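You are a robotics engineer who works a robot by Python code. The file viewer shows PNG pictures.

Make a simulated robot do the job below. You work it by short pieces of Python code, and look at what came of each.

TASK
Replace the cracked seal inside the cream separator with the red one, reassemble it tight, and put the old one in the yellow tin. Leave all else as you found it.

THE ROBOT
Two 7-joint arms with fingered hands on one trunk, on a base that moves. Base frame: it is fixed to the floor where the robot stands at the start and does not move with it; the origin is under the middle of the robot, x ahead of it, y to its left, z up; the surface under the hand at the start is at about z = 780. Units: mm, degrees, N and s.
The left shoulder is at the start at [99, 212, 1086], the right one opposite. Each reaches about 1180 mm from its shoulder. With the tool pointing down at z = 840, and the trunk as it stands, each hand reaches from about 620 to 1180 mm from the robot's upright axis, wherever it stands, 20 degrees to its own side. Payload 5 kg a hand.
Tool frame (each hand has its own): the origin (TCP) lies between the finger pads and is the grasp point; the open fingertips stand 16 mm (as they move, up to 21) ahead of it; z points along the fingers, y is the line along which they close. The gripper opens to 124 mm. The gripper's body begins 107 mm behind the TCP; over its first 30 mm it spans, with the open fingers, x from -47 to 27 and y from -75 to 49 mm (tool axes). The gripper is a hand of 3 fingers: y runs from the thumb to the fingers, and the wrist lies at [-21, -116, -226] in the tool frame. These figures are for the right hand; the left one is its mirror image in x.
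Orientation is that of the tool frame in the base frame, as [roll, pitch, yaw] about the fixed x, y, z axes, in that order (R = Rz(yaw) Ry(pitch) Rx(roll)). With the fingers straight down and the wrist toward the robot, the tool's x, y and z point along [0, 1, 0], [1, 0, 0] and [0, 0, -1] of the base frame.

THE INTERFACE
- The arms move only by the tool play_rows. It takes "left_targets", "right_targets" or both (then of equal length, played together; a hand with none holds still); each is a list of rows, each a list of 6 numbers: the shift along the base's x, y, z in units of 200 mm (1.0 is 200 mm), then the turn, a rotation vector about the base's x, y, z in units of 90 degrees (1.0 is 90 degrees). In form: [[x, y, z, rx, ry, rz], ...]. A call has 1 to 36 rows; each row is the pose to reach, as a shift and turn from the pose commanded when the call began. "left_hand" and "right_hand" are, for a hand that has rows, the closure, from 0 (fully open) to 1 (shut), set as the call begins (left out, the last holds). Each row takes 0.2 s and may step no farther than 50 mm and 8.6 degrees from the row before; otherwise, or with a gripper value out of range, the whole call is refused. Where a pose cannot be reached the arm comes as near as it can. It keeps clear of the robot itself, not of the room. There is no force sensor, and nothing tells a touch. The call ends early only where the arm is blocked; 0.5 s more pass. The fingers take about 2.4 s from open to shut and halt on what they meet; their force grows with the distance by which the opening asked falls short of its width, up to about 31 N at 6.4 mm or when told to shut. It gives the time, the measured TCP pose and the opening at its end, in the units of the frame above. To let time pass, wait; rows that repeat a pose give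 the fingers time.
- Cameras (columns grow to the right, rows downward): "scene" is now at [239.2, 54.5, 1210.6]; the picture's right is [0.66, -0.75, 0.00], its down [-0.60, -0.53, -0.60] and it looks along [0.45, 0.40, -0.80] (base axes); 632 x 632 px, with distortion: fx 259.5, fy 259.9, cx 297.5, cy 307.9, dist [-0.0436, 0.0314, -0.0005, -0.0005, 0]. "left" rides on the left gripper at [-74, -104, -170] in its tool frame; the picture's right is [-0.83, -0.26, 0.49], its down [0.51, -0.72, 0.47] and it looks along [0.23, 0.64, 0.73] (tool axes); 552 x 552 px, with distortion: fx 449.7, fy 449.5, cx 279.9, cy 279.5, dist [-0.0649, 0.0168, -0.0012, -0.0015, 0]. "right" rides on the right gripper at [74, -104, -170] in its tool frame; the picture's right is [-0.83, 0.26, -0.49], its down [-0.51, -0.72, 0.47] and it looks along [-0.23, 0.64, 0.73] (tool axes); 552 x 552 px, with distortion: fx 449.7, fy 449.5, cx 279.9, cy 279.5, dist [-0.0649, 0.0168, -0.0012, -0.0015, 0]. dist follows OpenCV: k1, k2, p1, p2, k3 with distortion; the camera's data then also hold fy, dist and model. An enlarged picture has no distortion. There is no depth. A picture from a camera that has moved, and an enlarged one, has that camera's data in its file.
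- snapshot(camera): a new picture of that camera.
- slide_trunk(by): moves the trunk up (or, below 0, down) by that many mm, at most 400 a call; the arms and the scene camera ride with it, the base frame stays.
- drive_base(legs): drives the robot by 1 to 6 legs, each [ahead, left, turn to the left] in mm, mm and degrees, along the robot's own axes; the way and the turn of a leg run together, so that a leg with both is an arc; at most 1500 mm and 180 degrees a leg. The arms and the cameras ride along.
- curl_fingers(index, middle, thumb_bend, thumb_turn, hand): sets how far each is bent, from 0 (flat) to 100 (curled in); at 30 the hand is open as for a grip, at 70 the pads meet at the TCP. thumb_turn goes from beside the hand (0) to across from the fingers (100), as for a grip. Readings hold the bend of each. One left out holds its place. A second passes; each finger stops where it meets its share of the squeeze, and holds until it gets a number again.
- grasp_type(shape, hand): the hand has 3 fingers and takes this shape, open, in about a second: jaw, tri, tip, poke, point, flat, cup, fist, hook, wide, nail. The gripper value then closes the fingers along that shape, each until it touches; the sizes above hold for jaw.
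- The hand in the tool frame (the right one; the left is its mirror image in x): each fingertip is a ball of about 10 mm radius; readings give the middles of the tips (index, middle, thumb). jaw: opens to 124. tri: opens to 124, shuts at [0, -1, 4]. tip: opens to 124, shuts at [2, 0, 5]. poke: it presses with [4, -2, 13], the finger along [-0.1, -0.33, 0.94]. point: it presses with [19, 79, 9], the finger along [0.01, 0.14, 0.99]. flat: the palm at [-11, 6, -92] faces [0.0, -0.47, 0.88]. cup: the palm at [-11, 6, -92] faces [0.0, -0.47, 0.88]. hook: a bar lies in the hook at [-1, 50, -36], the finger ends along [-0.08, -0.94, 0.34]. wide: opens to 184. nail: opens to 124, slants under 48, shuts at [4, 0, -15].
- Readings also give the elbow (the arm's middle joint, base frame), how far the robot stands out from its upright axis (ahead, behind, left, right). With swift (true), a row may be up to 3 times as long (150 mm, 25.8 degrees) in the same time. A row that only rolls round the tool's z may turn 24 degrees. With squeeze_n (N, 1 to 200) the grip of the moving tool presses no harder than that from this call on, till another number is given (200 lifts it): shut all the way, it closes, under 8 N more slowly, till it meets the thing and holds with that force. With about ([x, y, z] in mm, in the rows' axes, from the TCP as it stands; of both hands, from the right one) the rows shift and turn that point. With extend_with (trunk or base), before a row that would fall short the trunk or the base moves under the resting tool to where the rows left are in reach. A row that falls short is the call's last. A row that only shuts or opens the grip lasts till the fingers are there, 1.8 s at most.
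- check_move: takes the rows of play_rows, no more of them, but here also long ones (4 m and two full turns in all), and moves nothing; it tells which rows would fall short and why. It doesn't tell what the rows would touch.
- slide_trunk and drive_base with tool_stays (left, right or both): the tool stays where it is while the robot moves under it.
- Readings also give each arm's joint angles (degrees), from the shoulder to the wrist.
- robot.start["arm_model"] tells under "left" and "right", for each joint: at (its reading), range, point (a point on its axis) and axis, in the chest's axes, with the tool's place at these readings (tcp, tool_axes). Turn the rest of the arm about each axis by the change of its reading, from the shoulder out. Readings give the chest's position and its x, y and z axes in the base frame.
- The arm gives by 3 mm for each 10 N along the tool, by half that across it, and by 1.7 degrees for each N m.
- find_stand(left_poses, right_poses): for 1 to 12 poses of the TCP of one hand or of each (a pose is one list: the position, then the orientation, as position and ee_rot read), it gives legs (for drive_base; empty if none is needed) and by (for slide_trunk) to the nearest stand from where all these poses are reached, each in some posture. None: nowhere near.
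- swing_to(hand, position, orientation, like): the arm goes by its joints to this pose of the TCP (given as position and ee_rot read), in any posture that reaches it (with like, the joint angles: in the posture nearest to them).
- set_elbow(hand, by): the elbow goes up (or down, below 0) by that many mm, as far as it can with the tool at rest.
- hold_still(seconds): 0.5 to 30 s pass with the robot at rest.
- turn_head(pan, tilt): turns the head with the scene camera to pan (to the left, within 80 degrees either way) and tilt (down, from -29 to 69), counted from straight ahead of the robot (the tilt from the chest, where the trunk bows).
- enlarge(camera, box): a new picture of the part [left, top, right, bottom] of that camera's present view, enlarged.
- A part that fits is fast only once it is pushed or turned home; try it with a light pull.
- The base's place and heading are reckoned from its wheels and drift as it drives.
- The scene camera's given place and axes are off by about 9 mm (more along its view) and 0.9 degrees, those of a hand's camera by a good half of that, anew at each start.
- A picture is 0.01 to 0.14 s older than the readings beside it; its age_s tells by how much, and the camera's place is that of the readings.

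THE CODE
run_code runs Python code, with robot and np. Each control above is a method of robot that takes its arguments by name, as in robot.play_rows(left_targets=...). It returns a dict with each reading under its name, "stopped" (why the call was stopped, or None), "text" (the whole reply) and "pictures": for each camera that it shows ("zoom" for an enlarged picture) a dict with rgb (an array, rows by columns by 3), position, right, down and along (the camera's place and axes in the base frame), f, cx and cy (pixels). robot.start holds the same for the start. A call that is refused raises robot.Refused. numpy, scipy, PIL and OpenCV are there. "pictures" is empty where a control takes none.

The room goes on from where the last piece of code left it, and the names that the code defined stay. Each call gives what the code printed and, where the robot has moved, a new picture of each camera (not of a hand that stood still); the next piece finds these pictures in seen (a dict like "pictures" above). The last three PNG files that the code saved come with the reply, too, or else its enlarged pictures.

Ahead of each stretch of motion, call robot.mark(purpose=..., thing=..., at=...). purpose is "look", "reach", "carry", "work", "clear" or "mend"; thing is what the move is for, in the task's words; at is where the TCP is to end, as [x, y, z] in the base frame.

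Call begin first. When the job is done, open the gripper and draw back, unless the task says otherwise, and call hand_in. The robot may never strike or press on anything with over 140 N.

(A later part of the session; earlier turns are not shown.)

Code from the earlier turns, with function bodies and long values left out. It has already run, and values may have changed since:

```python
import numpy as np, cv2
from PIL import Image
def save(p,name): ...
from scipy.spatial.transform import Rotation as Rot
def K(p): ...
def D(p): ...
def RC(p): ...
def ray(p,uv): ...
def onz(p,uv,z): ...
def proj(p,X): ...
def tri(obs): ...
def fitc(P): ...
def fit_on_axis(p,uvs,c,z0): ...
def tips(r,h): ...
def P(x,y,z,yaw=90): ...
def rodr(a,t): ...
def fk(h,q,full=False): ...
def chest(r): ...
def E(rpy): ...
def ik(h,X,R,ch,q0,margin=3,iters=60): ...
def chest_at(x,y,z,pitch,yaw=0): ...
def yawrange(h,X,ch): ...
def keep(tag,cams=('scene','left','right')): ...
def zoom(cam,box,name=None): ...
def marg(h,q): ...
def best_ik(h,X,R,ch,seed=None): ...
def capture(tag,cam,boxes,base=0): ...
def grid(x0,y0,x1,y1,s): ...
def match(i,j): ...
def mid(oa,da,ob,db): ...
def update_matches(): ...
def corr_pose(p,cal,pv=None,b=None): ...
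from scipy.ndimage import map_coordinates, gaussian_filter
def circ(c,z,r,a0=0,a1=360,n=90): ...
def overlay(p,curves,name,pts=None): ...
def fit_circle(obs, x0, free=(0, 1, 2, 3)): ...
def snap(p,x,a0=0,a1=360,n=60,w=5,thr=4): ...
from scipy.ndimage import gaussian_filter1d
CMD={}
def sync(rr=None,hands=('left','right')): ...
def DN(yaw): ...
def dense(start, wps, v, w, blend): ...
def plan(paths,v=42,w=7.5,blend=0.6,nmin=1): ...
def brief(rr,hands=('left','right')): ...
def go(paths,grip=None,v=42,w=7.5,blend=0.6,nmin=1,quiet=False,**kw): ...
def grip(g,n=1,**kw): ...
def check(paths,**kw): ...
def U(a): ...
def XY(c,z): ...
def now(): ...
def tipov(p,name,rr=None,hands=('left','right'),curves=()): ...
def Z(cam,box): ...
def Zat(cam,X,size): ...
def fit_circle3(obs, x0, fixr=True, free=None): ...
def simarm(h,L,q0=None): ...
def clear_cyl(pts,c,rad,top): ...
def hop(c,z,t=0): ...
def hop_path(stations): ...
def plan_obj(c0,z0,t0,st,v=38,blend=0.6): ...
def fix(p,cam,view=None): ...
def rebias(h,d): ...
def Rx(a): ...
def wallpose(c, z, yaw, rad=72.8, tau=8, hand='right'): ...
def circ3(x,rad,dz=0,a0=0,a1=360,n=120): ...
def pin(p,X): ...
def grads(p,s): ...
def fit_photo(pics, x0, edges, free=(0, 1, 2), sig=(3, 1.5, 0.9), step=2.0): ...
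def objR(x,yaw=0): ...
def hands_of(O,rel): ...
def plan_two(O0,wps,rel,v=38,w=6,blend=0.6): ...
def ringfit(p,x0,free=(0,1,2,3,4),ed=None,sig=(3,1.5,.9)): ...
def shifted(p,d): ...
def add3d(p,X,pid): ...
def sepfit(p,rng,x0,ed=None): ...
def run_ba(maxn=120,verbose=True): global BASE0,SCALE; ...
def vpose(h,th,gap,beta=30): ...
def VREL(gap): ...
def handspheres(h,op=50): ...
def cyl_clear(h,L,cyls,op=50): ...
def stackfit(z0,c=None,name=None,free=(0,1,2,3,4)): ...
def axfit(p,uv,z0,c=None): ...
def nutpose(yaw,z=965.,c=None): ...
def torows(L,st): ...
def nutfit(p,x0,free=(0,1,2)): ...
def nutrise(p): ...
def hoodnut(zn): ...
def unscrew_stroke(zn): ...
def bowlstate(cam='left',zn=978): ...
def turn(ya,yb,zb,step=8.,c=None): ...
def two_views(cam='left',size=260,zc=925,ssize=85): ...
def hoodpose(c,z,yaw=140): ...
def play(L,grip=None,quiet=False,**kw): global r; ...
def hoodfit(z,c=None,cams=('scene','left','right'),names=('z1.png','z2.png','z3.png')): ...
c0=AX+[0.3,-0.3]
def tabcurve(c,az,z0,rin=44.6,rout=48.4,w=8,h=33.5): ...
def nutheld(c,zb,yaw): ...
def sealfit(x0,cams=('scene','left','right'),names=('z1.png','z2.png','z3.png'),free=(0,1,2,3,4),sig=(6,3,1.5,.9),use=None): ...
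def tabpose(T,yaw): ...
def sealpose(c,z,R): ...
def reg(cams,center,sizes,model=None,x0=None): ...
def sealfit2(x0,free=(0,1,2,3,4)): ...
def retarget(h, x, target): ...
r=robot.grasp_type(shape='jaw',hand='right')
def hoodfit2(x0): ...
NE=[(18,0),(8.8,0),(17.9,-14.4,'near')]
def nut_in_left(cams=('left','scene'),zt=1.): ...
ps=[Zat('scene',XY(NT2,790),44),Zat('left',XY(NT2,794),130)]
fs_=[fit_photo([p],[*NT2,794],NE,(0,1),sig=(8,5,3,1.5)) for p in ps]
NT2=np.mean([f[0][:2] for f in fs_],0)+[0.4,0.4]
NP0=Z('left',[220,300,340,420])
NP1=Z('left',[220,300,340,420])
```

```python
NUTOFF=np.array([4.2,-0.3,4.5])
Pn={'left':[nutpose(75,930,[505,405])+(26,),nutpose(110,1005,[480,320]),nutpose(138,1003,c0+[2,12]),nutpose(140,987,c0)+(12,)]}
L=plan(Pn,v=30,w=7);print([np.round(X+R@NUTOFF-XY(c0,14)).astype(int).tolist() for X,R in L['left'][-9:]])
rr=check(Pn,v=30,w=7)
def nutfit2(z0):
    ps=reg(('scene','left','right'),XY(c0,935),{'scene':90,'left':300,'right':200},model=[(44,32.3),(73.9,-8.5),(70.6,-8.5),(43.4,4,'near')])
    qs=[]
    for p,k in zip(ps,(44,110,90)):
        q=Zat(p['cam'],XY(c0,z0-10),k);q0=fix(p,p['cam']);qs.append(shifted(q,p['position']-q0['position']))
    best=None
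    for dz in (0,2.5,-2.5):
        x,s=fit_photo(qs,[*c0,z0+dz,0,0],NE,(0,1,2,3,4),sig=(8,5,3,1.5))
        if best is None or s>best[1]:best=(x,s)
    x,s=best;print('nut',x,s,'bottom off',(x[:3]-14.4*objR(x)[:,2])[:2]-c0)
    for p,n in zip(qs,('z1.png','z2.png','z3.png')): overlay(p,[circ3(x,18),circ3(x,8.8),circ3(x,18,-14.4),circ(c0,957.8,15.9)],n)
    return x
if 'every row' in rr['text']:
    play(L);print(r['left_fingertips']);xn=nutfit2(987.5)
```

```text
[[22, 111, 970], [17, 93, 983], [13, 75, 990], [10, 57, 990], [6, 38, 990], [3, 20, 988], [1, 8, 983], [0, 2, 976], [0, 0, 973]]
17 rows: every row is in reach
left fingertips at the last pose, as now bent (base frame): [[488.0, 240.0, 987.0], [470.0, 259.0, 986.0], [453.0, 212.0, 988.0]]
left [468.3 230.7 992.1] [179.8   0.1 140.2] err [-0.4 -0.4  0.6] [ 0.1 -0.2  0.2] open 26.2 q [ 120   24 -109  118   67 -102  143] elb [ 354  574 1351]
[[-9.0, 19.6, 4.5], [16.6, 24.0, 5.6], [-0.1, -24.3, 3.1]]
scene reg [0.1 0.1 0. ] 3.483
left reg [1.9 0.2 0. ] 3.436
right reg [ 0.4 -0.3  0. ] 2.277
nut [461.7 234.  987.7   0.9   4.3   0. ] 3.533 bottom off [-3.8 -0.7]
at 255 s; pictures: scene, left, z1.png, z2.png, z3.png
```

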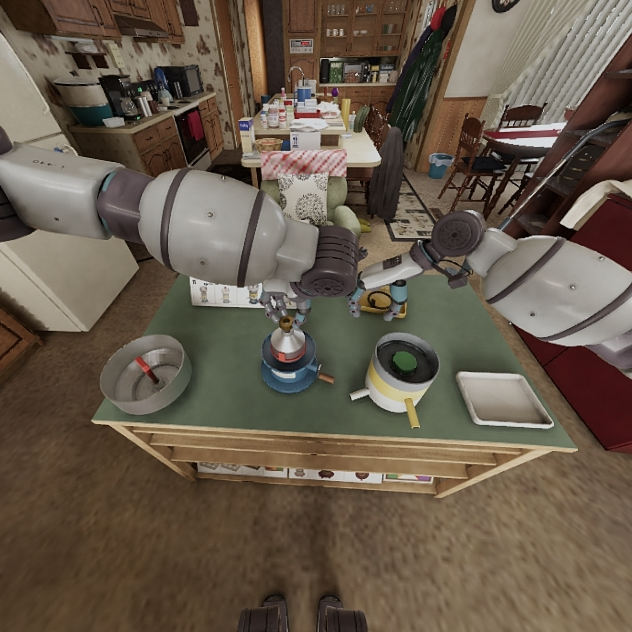

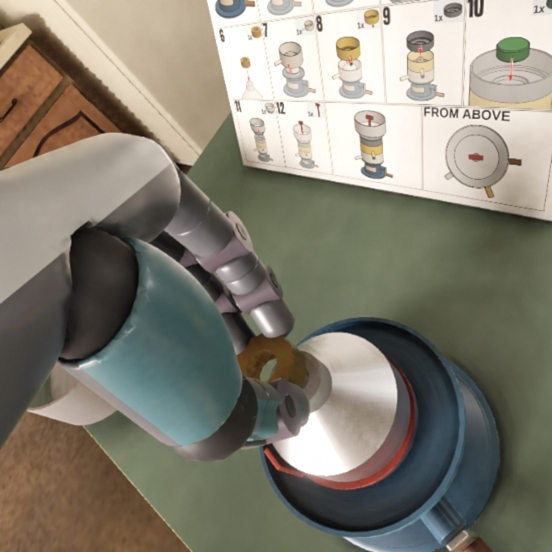

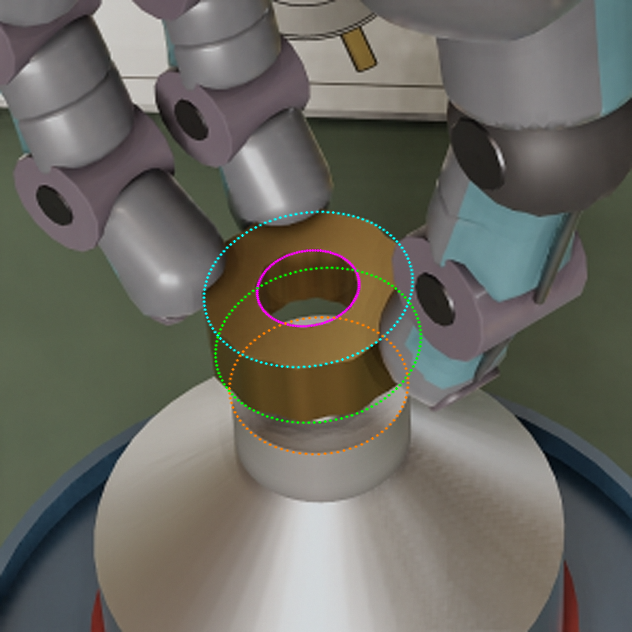

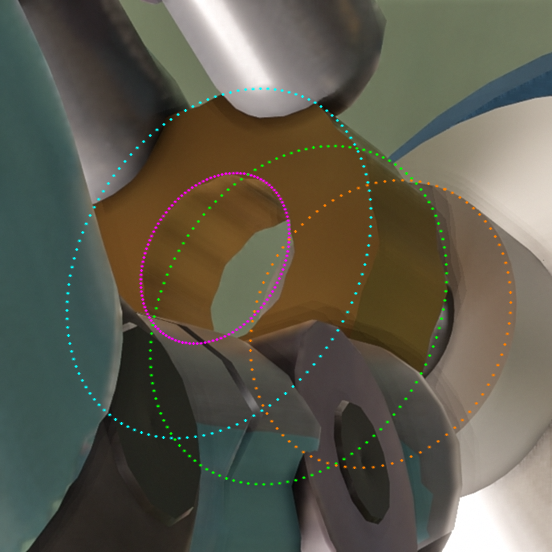

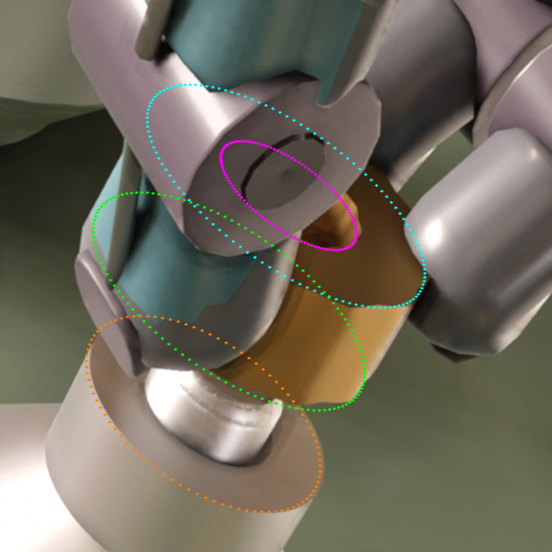

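```python
CS=c0+[0.1,-0.1]
xn2=xn.copy();xn2[3:5]=[0.4,3.7]
p1=retarget('left',xn2,XY(CS,985))
go({'left':[p1]},v=4,w=2.5)
xn=nutfit2(985)
```

```text
left [470.5 230.1 989.3] [176.8  -2.3 140.3] err [-1.9 -0.3  0.6] [0.2 0.1 0.2] open 26.2 q [ 123   21 -114  116   69 -102  144] elb [ 360  552 1375]
scene reg [ 0.1 -0.   0. ] 3.493
left reg [ 1.  -0.7  0. ] 3.257
right reg [ 0.6 -0.3  0. ] 2.238
nut [465.4 234.6 984.1   0.1  -1.7   0. ] 3.793 bottom off [0.1 1.5]
at 256 s; pictures: scene, left, z1.png, z2.png, z3.png
```

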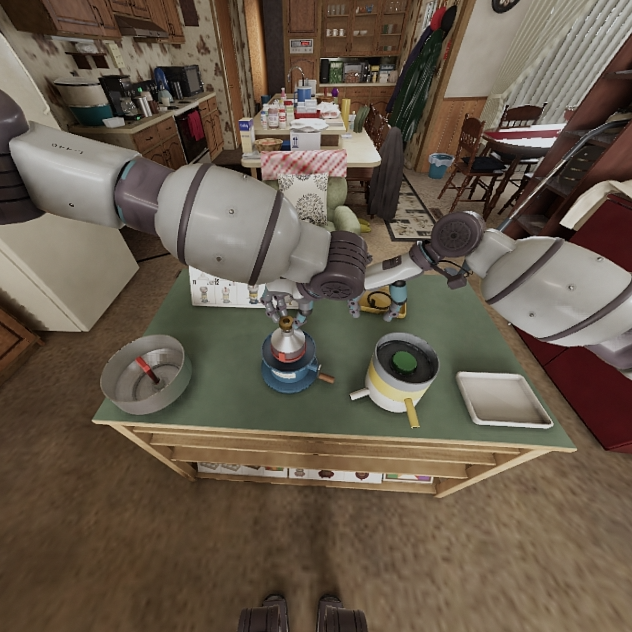

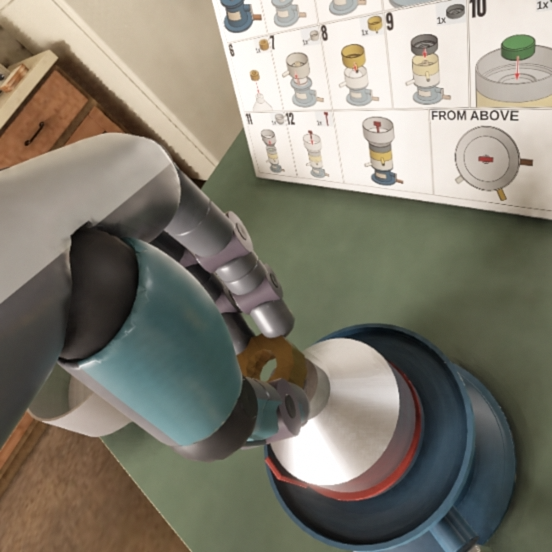

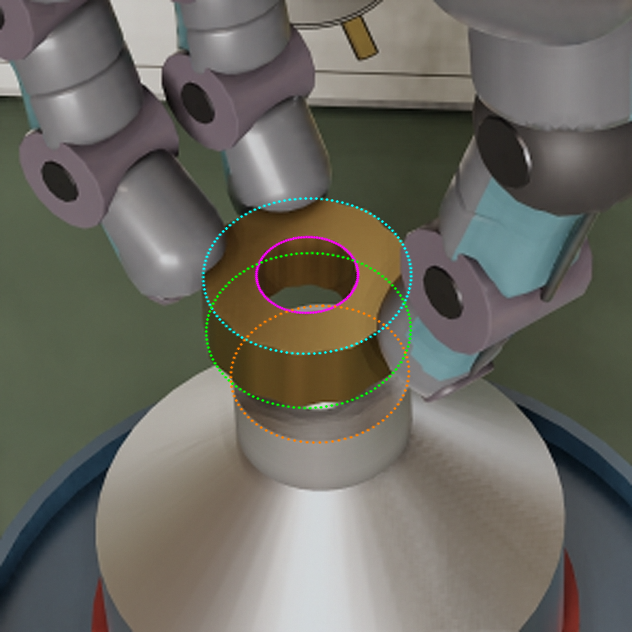

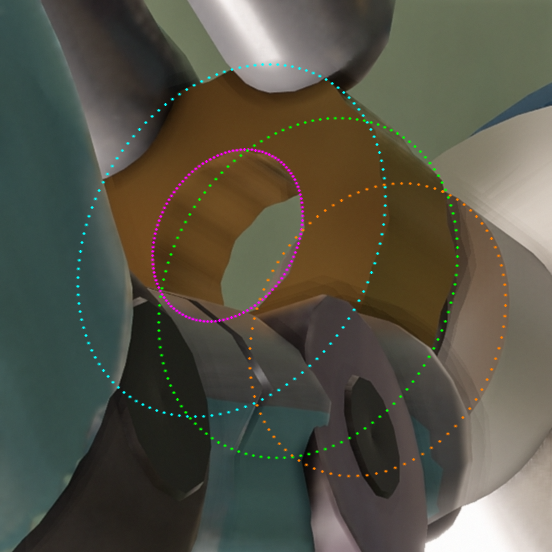

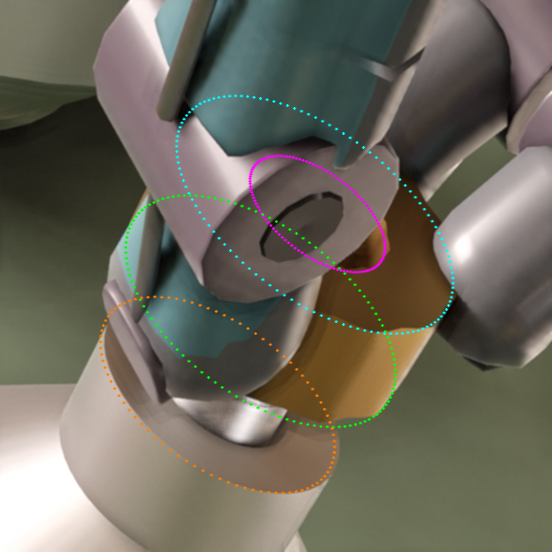

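```python
CS=np.array([465.3,233.2])
xn2=xn.copy();xn2[3:5]=[0,-0.6]
p1=retarget('left',xn2,XY(CS,982.5))
go({'left':[p1,(p1[0]+[0,0,-6.8],p1[1])]},v=3)
xn=nutfit2(978)
```

```text
left [471.3 229.1 981.7] [177.3  -2.  140.3] err [-1.   0.1  1.4] [0.3 0.2 0.3] open 26.3 q [ 122   21 -114  116   69 -101  144] elb [ 362  550 1369]
scene reg [0.3 0.2 0. ] 3.359
left reg [ 3.5 -0.9  0. ] 3.152
right reg [ 0.3 -0.4  0. ] 2.199
nut [465.1 233.1 978.    0.5   0.8   0. ] 3.971 bottom off [-0.3 -0.7]
at 257 s; pictures: scene, left, z1.png, z2.png, z3.png
```

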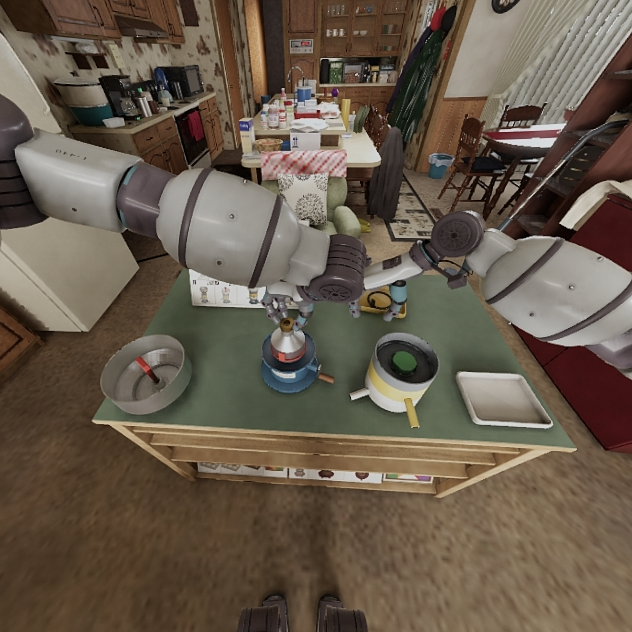

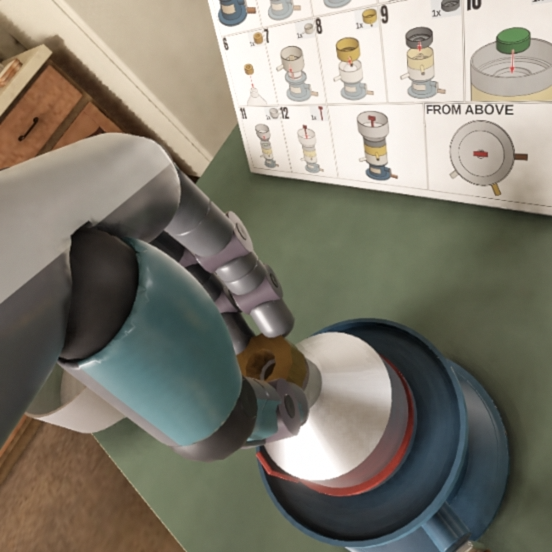

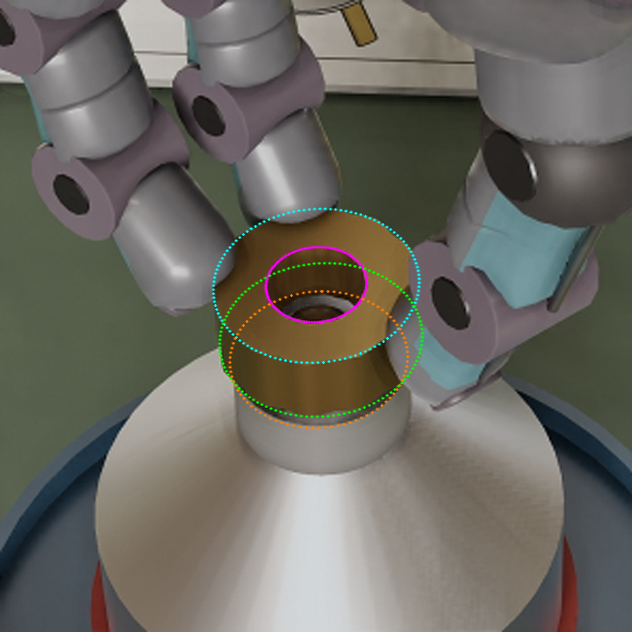

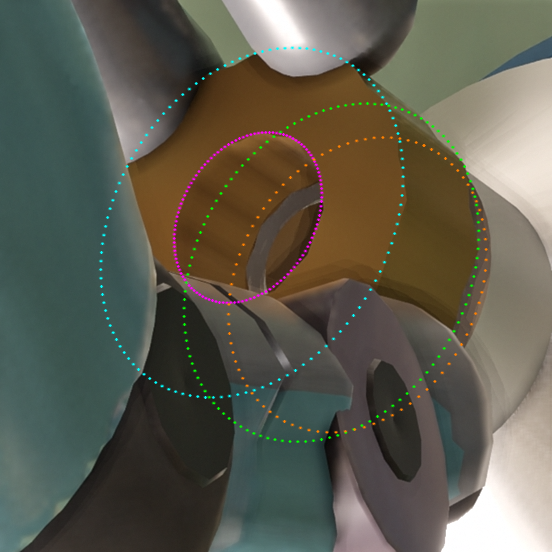

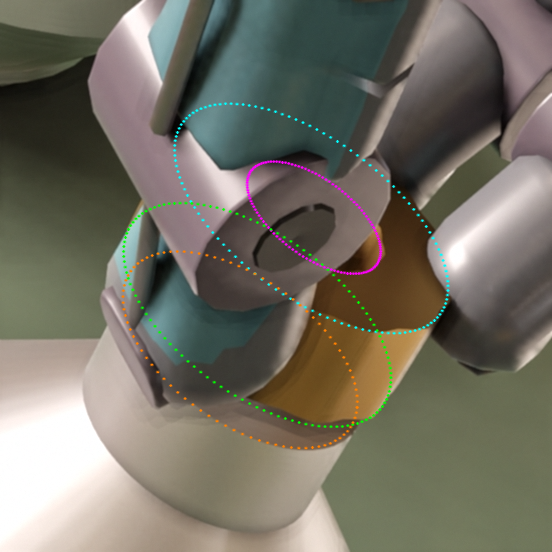

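```python
def spin(dy,dz,c,step=8.):
    X,R=CMD['left'];n=int(np.ceil(abs(dy)/step))+1;w_=np.ones(n);w_[0]=w_[-1]=0.5;s=np.cumsum(w_)/w_.sum();C=XY(c,X[2])
    return {'left':[(C+E([0,0,dy*k])@(X-C)+[0,0,dz*k],E([0,0,dy*k])@R) for k in s]}
CC=CS+[2,-0.7]
robot.mark(purpose='work',thing='brass nut',at=list(map(float,nutpose(-110,972)[0])))
L=spin(-250,-2.0,CC);rr=robot.check_move(left_targets=torows(L['left'],CMD['left']));print(rr['text'][:30])
if 'every row' in rr['text']:
    play(L);print(r['left_fingertips']);xn=nutfit2(976.6)
```

```text
every row is in reach
left fin
left [468.9 238.8 979.8] [ 177.4   -1.8 -109.5] err [0.  0.4 1.5] [-0.1  0.   0.5] open 26.0 q [ 115   22 -107   87  123 -102 -137] elb [ 364  555 1313]
[[-8.1, 19.8, 4.0], [14.9, 24.1, 4.4], [-0.1, -24.3, 3.1]]
scene reg [-0. -0.  0.] 3.428
left reg [0.8 0.5 0. ] 3.256
right reg [ 0.1 -0.7  0. ] 2.278
nut [465.  233.  977.   -0.7  -0.4   0. ] 4.093 bottom off [-0.2 -0.5]
at 264 s; pictures: scene, left, z1.png, z2.png, z3.png
```

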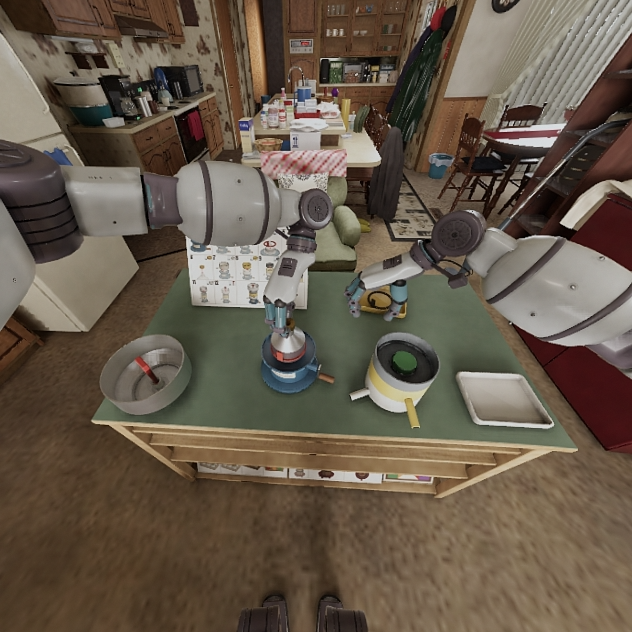

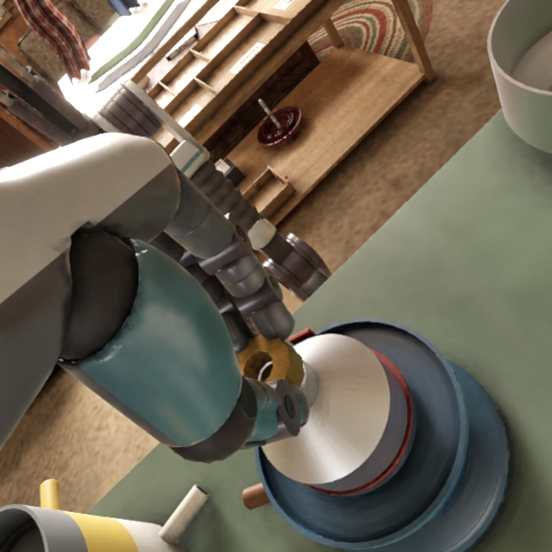

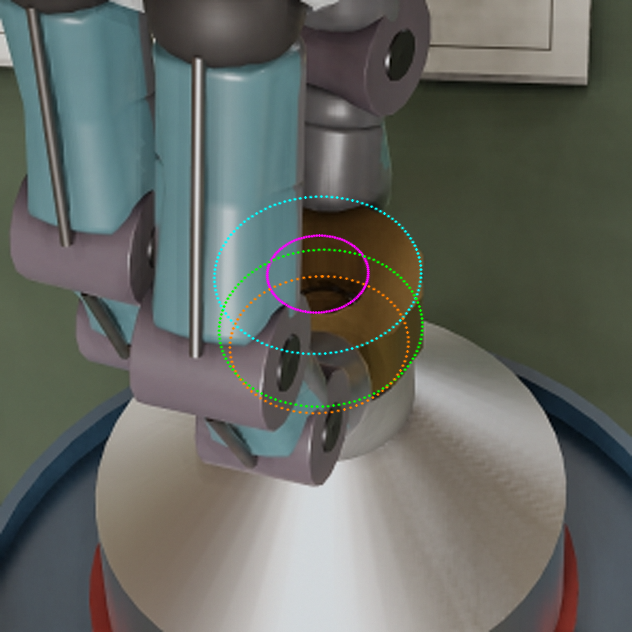

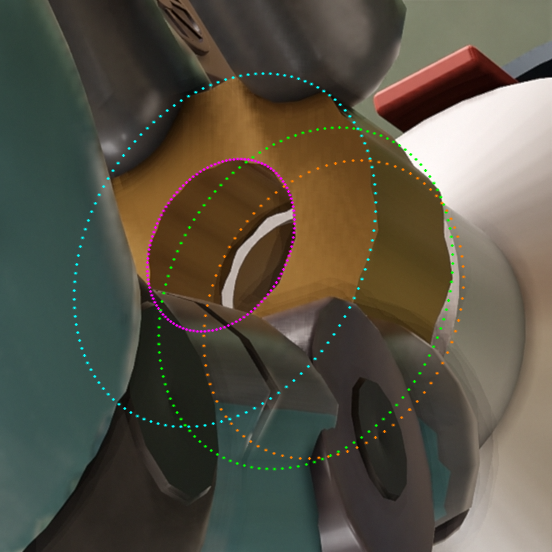

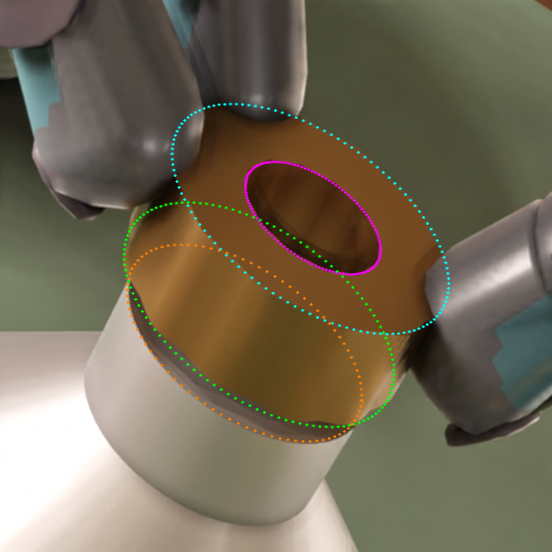

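```python
NUTOFF=np.array([3.0,-0.5,4.5]);CC=CS+[1.2,-0.2]
def windback(zmid,y1=140):
    grip({'left':0.55},quiet=True)
    X,R=CMD['left'];yaw=np.degrees(np.arctan2(R[1,0],R[0,0]))
    first=nutpose(yaw+6,zmid,CC);old=CMD['left'];CMD['left']=first
    L=turn(yaw+6,y1,zmid,step=20,c=CC);CMD['left']=old
    play({'left':[first]+L['left']},quiet=True)
def screw(zmid,dy=-250):
    windback(zmid)
    grip({'left':1},squeeze_n=200,quiet=True)
    play(turn(140,140+dy,zmid+dy/180-0.6,c=CC));print(r['left_fingertips'])
screw(969.8)
xn=nutfit2(975.6)
if xn[2]<976.4:
    screw(968.4)
    xn=nutfit2(974.2)
```

```text
left [464.7 235.4 973.8] [ 179.9   -0.5 -109.6] err [-2.4 -0.6  1.5] [-0.4  0.3  0.4] open 24.7 q [ 114   22 -106   89  120 -101 -134] elb [ 364  555 1310]
[[-9.1, 22.4, 4.0], [15.3, 20.4, 5.1], [-1.1, -24.1, 3.8]]
scene reg [-0.3  0.   0. ] 3.472
left reg [1.5 1.2 0. ] 3.028
right reg [-0.3 -0.4  0. ] 2.323
nut [463.5 233.3 975.9  -1.7  -0.1   0. ] 4.508 bottom off [-1.4 -0.2]
left [465.7 235.1 972.6] [ 179.8   -0.3 -109.7] err [-1.4 -0.9  1.7] [-0.2  0.3  0.3] open 24.9 q [ 115   21 -107   89  120 -100 -135] elb [ 366  551 1316]
[[-9.9, 22.1, 4.1], [17.0, 21.1, 4.6], [-1.6, -23.8, 3.3]]
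scene reg [-0.4  0.1  0. ] 3.251
left reg [1.4 1.9 0. ] 3.0
right reg [-1.1 -1.3  0. ] 2.213
nut [462.8 232.8 974.4  -1.7  -0.5   0. ] 4.443 bottom off [-2.  -0.7]
at 293 s; pictures: scene, left, z1.png, z2.png, z3.png
```

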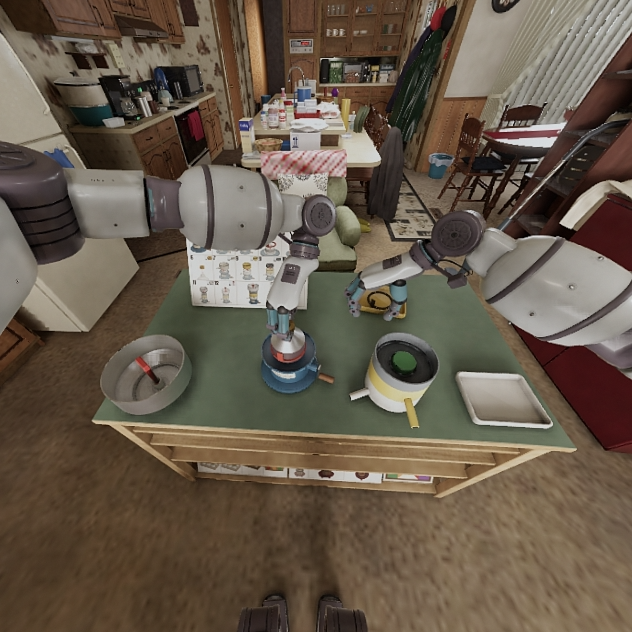

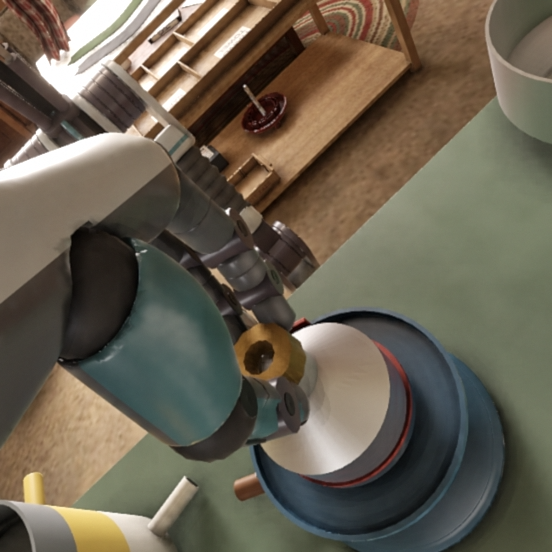

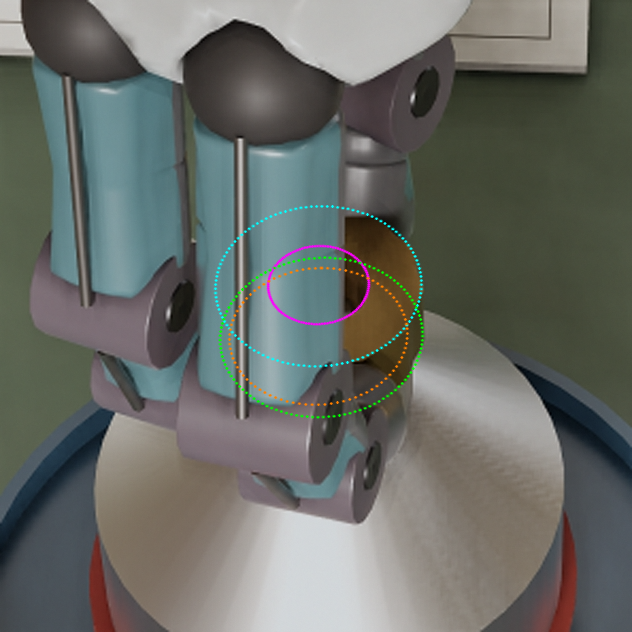

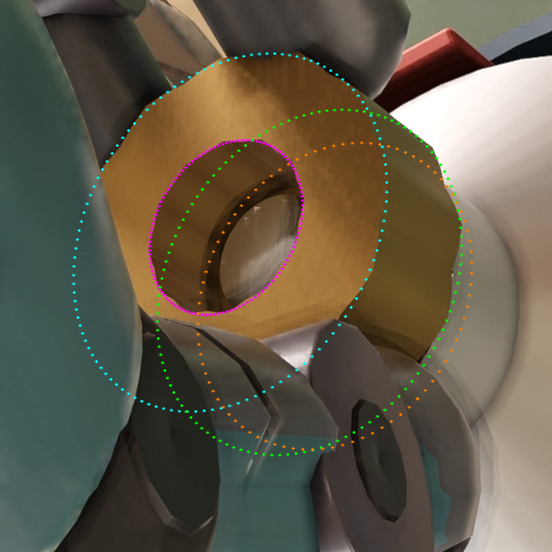

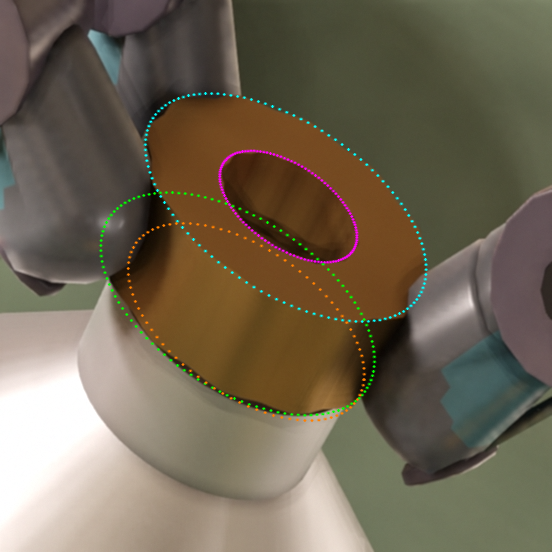

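```python
CC=CS+[2.8,0]
screw(967.2)
xn=nutfit2(973)
```

```text
left [467.2 235.3 969.6] [ 180.    -0.6 -109.5] err [-1.5 -0.9 -0.1] [-0.6  0.2  0.5] open 25.0 q [ 115   22 -107   89  120 -100 -135] elb [ 366  555 1312]
[[-9.8, 19.8, 4.1], [14.3, 21.2, 4.8], [-2.0, -26.2, 2.8]]
scene reg [ 0.1 -0.   0. ] 3.297
left reg [1.4 0.7 0. ] 3.052
right reg [ 0.2 -0.7  0. ] 2.293
nut [465.2 233.1 972.9  -0.4  -0.5   0. ] 4.198 bottom off [ 0.  -0.3]
at 308 s; pictures: scene, z1.png, z2.png, z3.png
```

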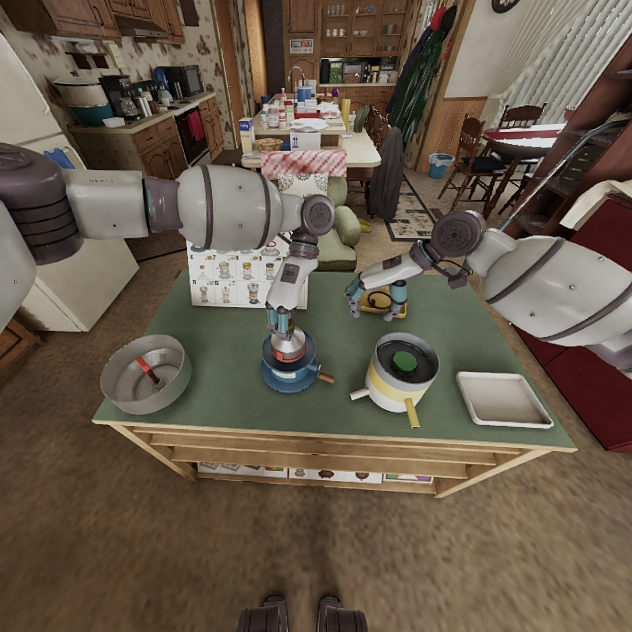

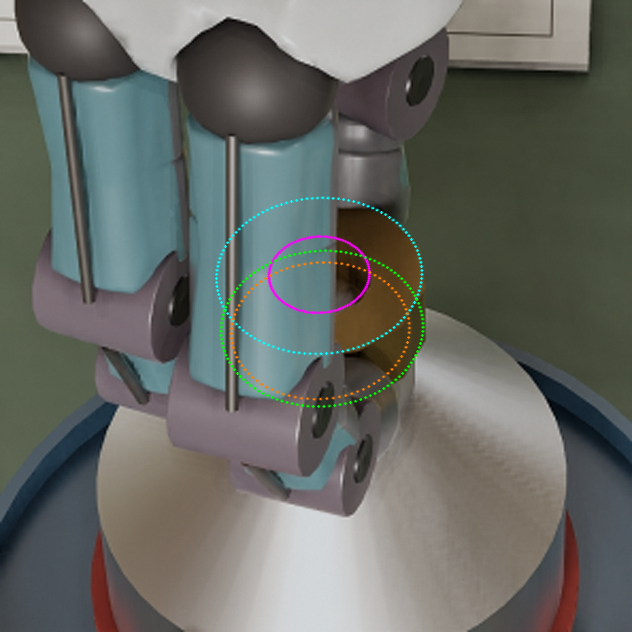

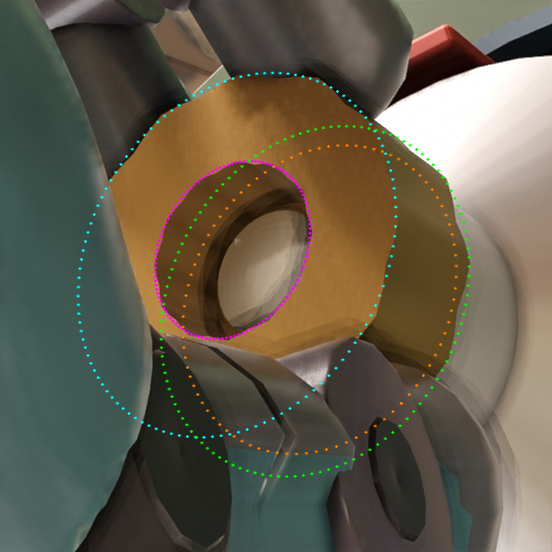

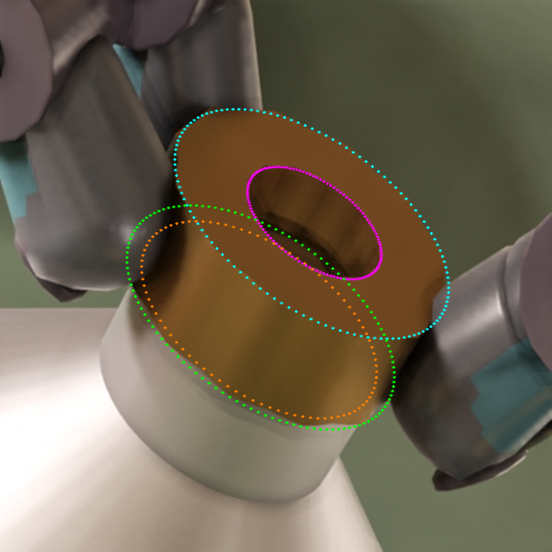

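```python
def lobe(name=None,z=972.4):
    p=Zat('left',XY(CS,z-5),110)
    x,s=fit_photo([p],[*(CS+[1.5,0.5]),z],[(8.8,0),(18,0)],(0,1),sig=(12,8,5,3,1.5))
    im=gaussian_filter(np.sqrt(p['rgb'].astype(float)),(1,1,0));th=np.radians(np.arange(0,360,1.));rs=np.arange(7.8,9.9,0.03)
    Pp=np.stack([x[0]+rs[None]*np.cos(th)[:,None],x[1]+rs[None]*np.sin(th)[:,None],np.full((360,len(rs)),z)],-1).reshape(-1,3);u=pin(p,Pp)
    I=np.stack([map_coordinates(im[:,:,c],[u[:,1],u[:,0]],order=1) for c in range(3)],-1).reshape(360,len(rs),3)
    g=np.linalg.norm(np.gradient(I,axis=1),axis=2);w=g**4;re=(w*rs).sum(1)/w.sum(1);cf=np.minimum(g.max(1),np.median(g.max(1)))
    d=re-gaussian_filter1d(re,10,mode='wrap');d=np.clip(d,-.25,.25);cz=(d*cf*np.exp(12j*th)).sum()/cf.sum()
    ph=np.degrees(np.angle(cz))/12%30;R=E(r['left_ee_rot']);yaw=np.degrees(np.arctan2(R[1,0],R[0,0]))
    print('yaw %.1f lobe world %.1f  in hand %.1f  amp %.3f'%(yaw,ph,(ph-yaw)%30,abs(cz)))
    return p
def crank():
    p=Zat('scene',[430,150,820],70);m=p['rgb'].astype(float);k=(m[:,:,0]>1.35*m[:,:,1])&(m[:,:,0]>80)&(m[:,:,2]<0.75*m[:,:,1]+10);k[:260]=False;k[:,:300]=False
    ys,xs_=np.nonzero(k);print('crank',onz(p,(xs_.mean(),ys.mean()),803)[:2],k.sum());return p
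windback(965.8)
grip({'left':1},squeeze_n=200,quiet=True)
SH=[lobe()['rgb']];crank()
play(turn(140,95,965.2,c=CC));SH.append(lobe()['rgb']);crank()
play(turn(95,70,965.0,c=CC,step=6));SH.append(lobe()['rgb']);save(crank(),'z2.png')
Image.fromarray(np.hstack(SH)).save('z1.png')
```

```text
yaw 140.2 lobe world 22.3  in hand 2.1  amp 0.074
crank [415.2 130.3] 4685
left [465.9 229.9 969.3] [179.9  -0.1  95.1] err [-3.  -0.4 -0.4] [ 0.1 -0.1  0.1] open 26.7 q [ 121   35 -114  126   47  -78  107] elb [ 316  653 1350]
yaw 95.1 lobe world 9.2  in hand 4.1  amp 0.053
crank [415.4 130.3] 4615
left [465.  230.3 969.9] [-180.    -0.2   70.4] err [-2.5  0.1  0.4] [ 0.2 -0.1  0.4] open 25.8 q [ 124   40 -118  126   46  -58   84] elb [ 290  691 1356]
yaw 70.4 lobe world 15.6  in hand 5.2  amp 0.061
crank [415.3 130.2] 4616
at 319 s; pictures: scene, left, z2.png, z1.png
```

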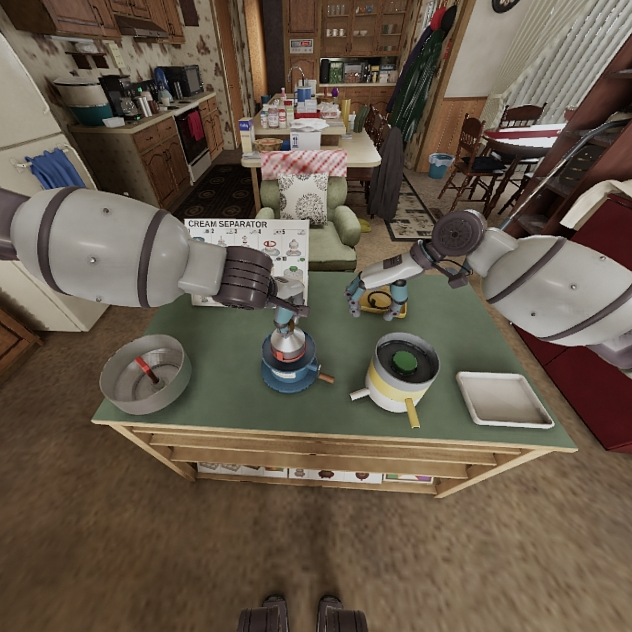

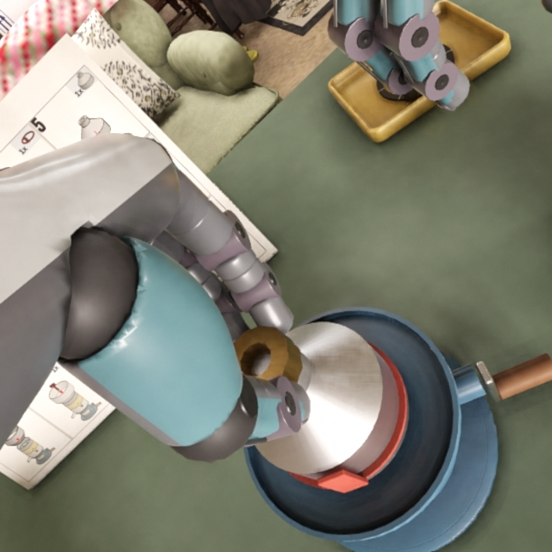

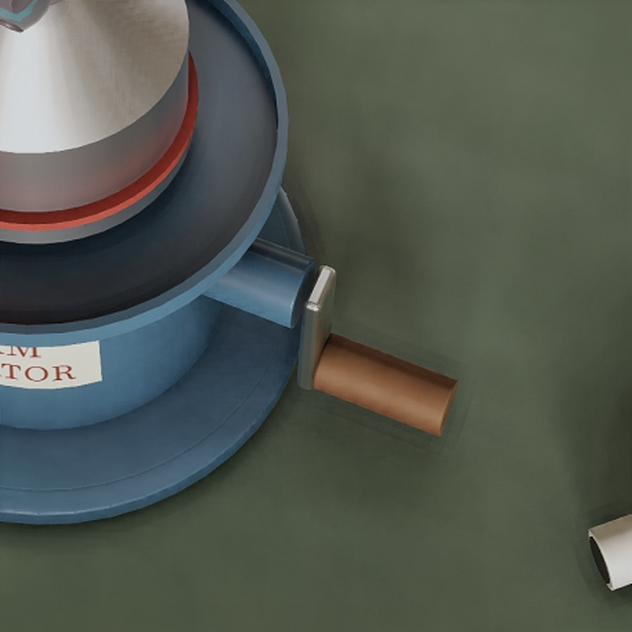

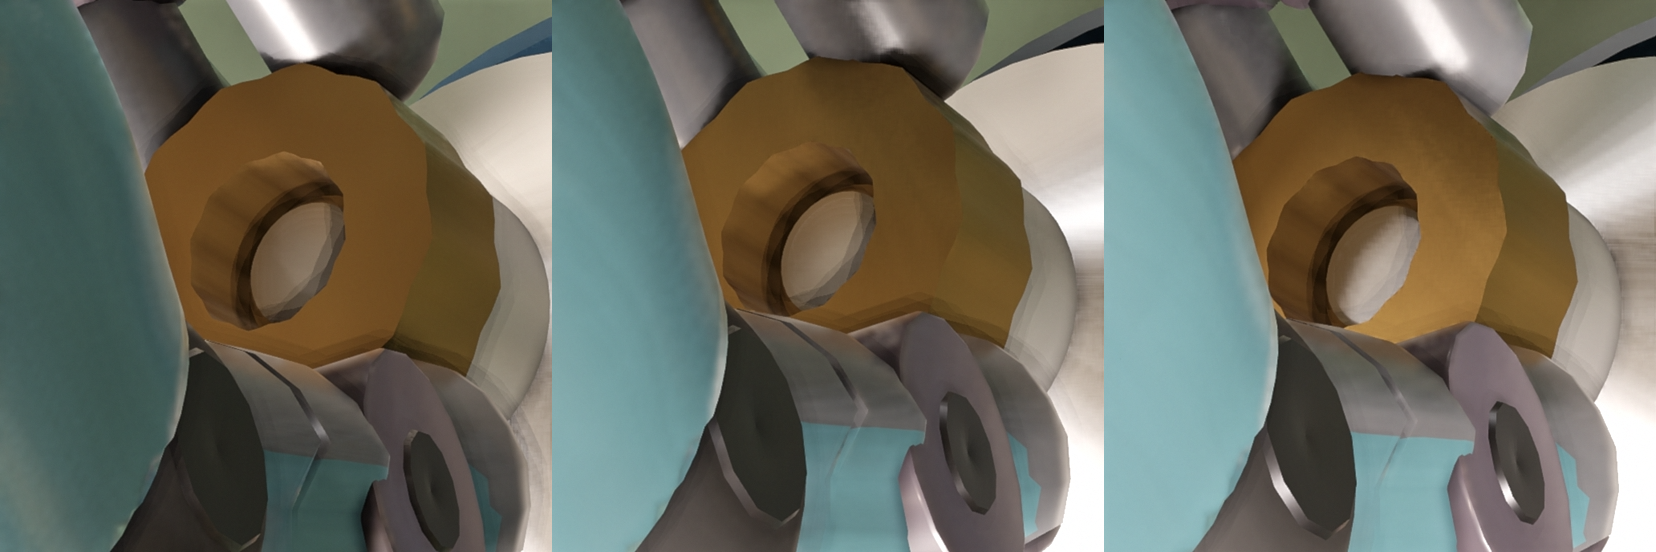

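```python
import io,contextlib,re
def lobeval():
    b_=io.StringIO()
    with contextlib.redirect_stdout(b_): p=lobe()
    print(b_.getvalue().strip());return p,float(re.search(r'in hand ([\d.]+)',b_.getvalue()).group(1))
def crankval():
    p=Zat('scene',[430,150,820],70);m=p['rgb'].astype(float);k=(m[:,:,0]>1.35*m[:,:,1])&(m[:,:,0]>80)&(m[:,:,2]<0.75*m[:,:,1]+10);k[:260]=False;k[:,:300]=False
    ys,xs_=np.nonzero(k);return onz(p,(xs_.mean(),ys.mean()),803)[:2]
yw_=70;ph0=5.2;SH=[]
for k in range(6):
    play(turn(yw_,yw_-20,964.8,c=CC,step=6));yw_-=20
    p,ph=lobeval();SH.append(p['rgb']);cr=crankval();slip=(ph-ph0+5)%30-5;ph0=ph;print('slip',round(slip,1),'crank',cr)
    if slip>6 or np.linalg.norm(cr-[415.3,130.3])>2: break
Image.fromarray(np.hstack(SH[-3:])).save('z1.png')
```

```text
left [464.3 229.  969.8] [179.8  -0.1  50.5] err [-2.3 -1.6  0.5] [-0.1 -0.2  0.5] open 25.8 q [ 126   42 -122  124   52  -41   61] elb [ 274  712 1375]
yaw 50.5 lobe world 29.6  in hand 9.1  amp 0.025
slip 3.9 crank [415.3 130.1]
left [463.5 230.8 969. ] [179.7  -0.1  30.5] err [-2.3 -0.5 -0.3] [-0.2 -0.2  0.5] open 25.7 q [ 128   43 -123  119   74  -30   25] elb [ 268  716 1381]
yaw 30.5 lobe world 4.6  in hand 4.1  amp 0.047
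slip -5.0 crank [415.4 130.3]
left [463.4 232.5 971. ] [-180.     0.1   10.3] err [-1.8  0.3  1.7] [-0.   0.1  0.3] open 25.7 q [ 124   43 -119  113  105  -32  -22] elb [ 274  713 1360]
yaw 10.3 lobe world 10.9  in hand 0.6  amp 0.032
slip -3.5 crank [415.3 130.1]
left [465.1 232.9 970.3] [179.8  -0.1  -9.6] err [ 0.  -0.3  1. ] [-0.2 -0.1  0.4] open 25.8 q [ 118   42 -110  107  119  -46  -52] elb [ 285  708 1321]
yaw -9.6 lobe world 17.0  in hand 26.6  amp 0.033
slip -4.0 crank [415.4 130.2]
left [463.6 235.2 971. ] [179.8  -0.2 -29.5] err [-1.7  0.9  1.7] [-0.3 -0.1  0.5] open 25.7 q [ 114   39 -106  100  126  -60  -73] elb [ 301  683 1307]
yaw -29.5 lobe world 1.0  in hand 0.5  amp 0.026
slip 3.9 crank [415.4 130.3]
left [463.9 235.4 969.9] [-180.    -0.2  -49.4] err [-1.9  0.2  0.6] [-0.2 -0.1  0.6] open 25.2 q [ 113   35 -104   95  128  -73  -89] elb [ 322  655 1295]
yaw -49.4 lobe world 14.3  in hand 3.7  amp 0.059
slip 3.2 crank [415.3 130.2]
at 327 s; pictures: scene, left, z1.png
```

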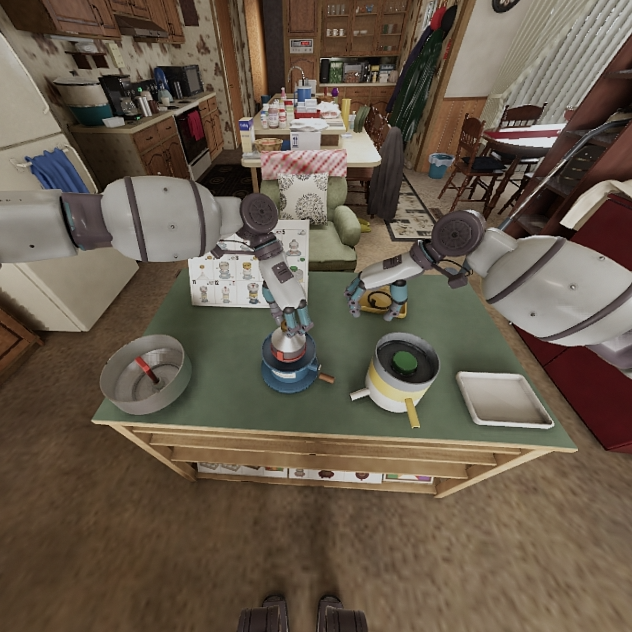

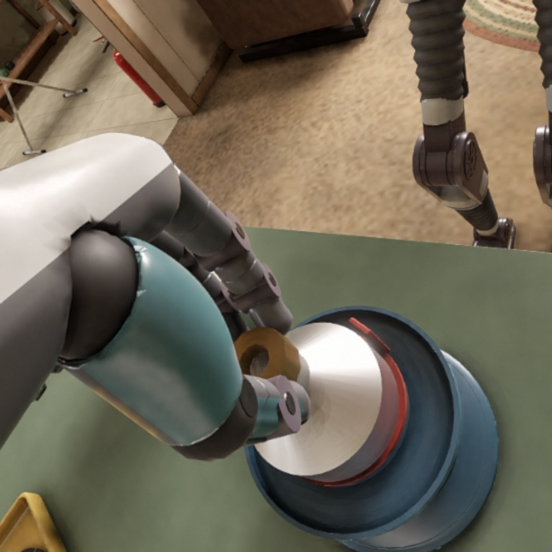

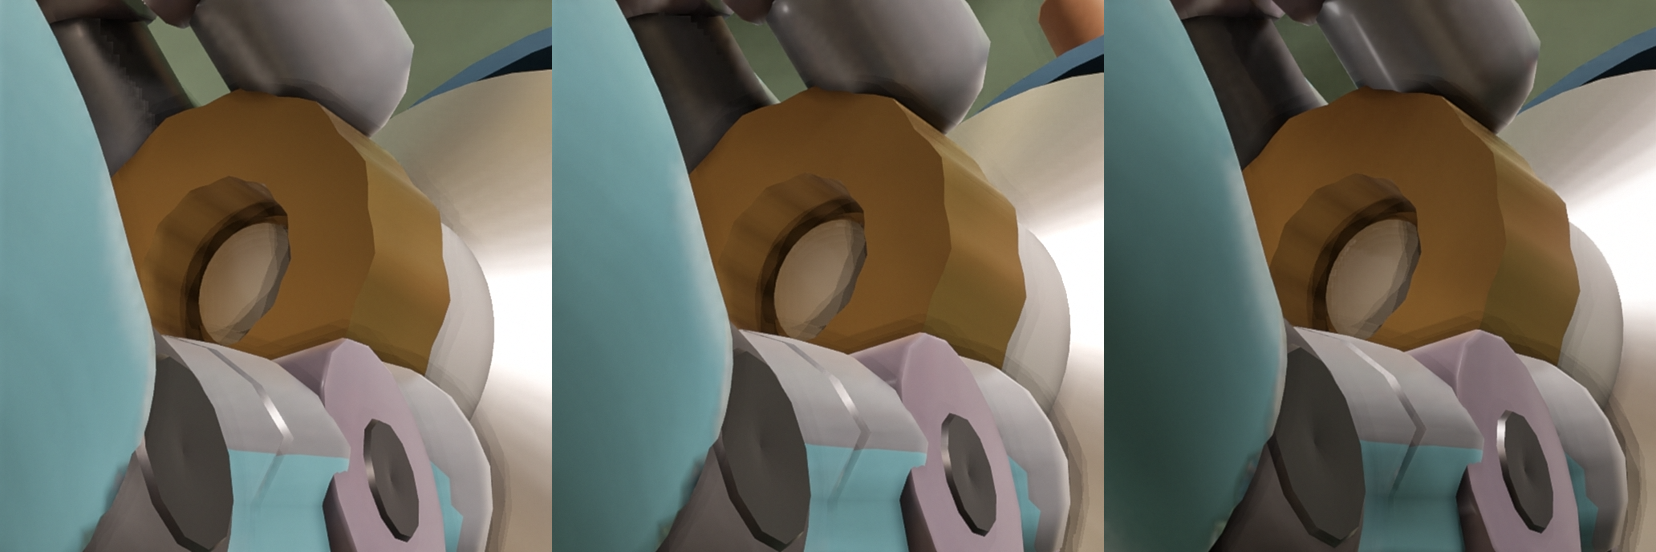

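```python
def nutpic(): return Z('left',[232,310,322,400])['rgb']
def yawerr(): return np.degrees(Rot.from_matrix(E(r['left_ee_rot'])@CMD['left'][1].T).as_rotvec())[2]
SH=[nutpic()]
for k in range(3):
    play(turn(yw_,yw_-20,964.6,c=CC,step=6));yw_-=20;print(r['left_fingertips'])
    SH.append(nutpic());cr=crankval();print('twist',round(yawerr(),2),'crank',cr)
    if yawerr()>1.3 or np.linalg.norm(cr-[415.3,130.3])>2: break
xn=nutfit2(972.2)
Image.fromarray(np.hstack([cv2.resize(s,(420,420),interpolation=cv2.INTER_AREA) for s in SH])).save('z1.png')
```

```text
left [466.2 235.8 970.4] [-179.9   -0.2  -69.1] err [-0.4 -0.   1.3] [-0.2 -0.2  0.9] open 25.5 q [ 112   30 -103   90  127  -85 -104] elb [ 344  615 1291]
[[-8.1, 20.6, 3.7], [15.8, 21.5, 4.0], [-3.8, -23.0, 3.0]]
twist 0.9 crank [415.4 130.2]
left [466.6 238.2 968.1] [179.9   0.  -88.5] err [-1.  2. -1.] [-0.   0.1  1.5] open 26.0 q [ 113   26 -104   88  124  -94 -119] elb [ 355  585 1296]
[[-9.2, 20.6, 4.0], [15.8, 21.5, 4.0], [-5.1, -23.0, 2.8]]
twist 1.5 crank [415.3 130.3]
scene reg [0.1 0.  0. ] 3.47
left reg [-0.3  0.2  0. ] 3.097
right reg [-1.4 -1.3  0. ] 2.357
nut [465.2 233.6 971.7  -0.    0.1   0. ] 3.923 bottom off [-0.1  0. ]
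at 330 s; pictures: scene, left, z2.png, z3.png, z1.png
```

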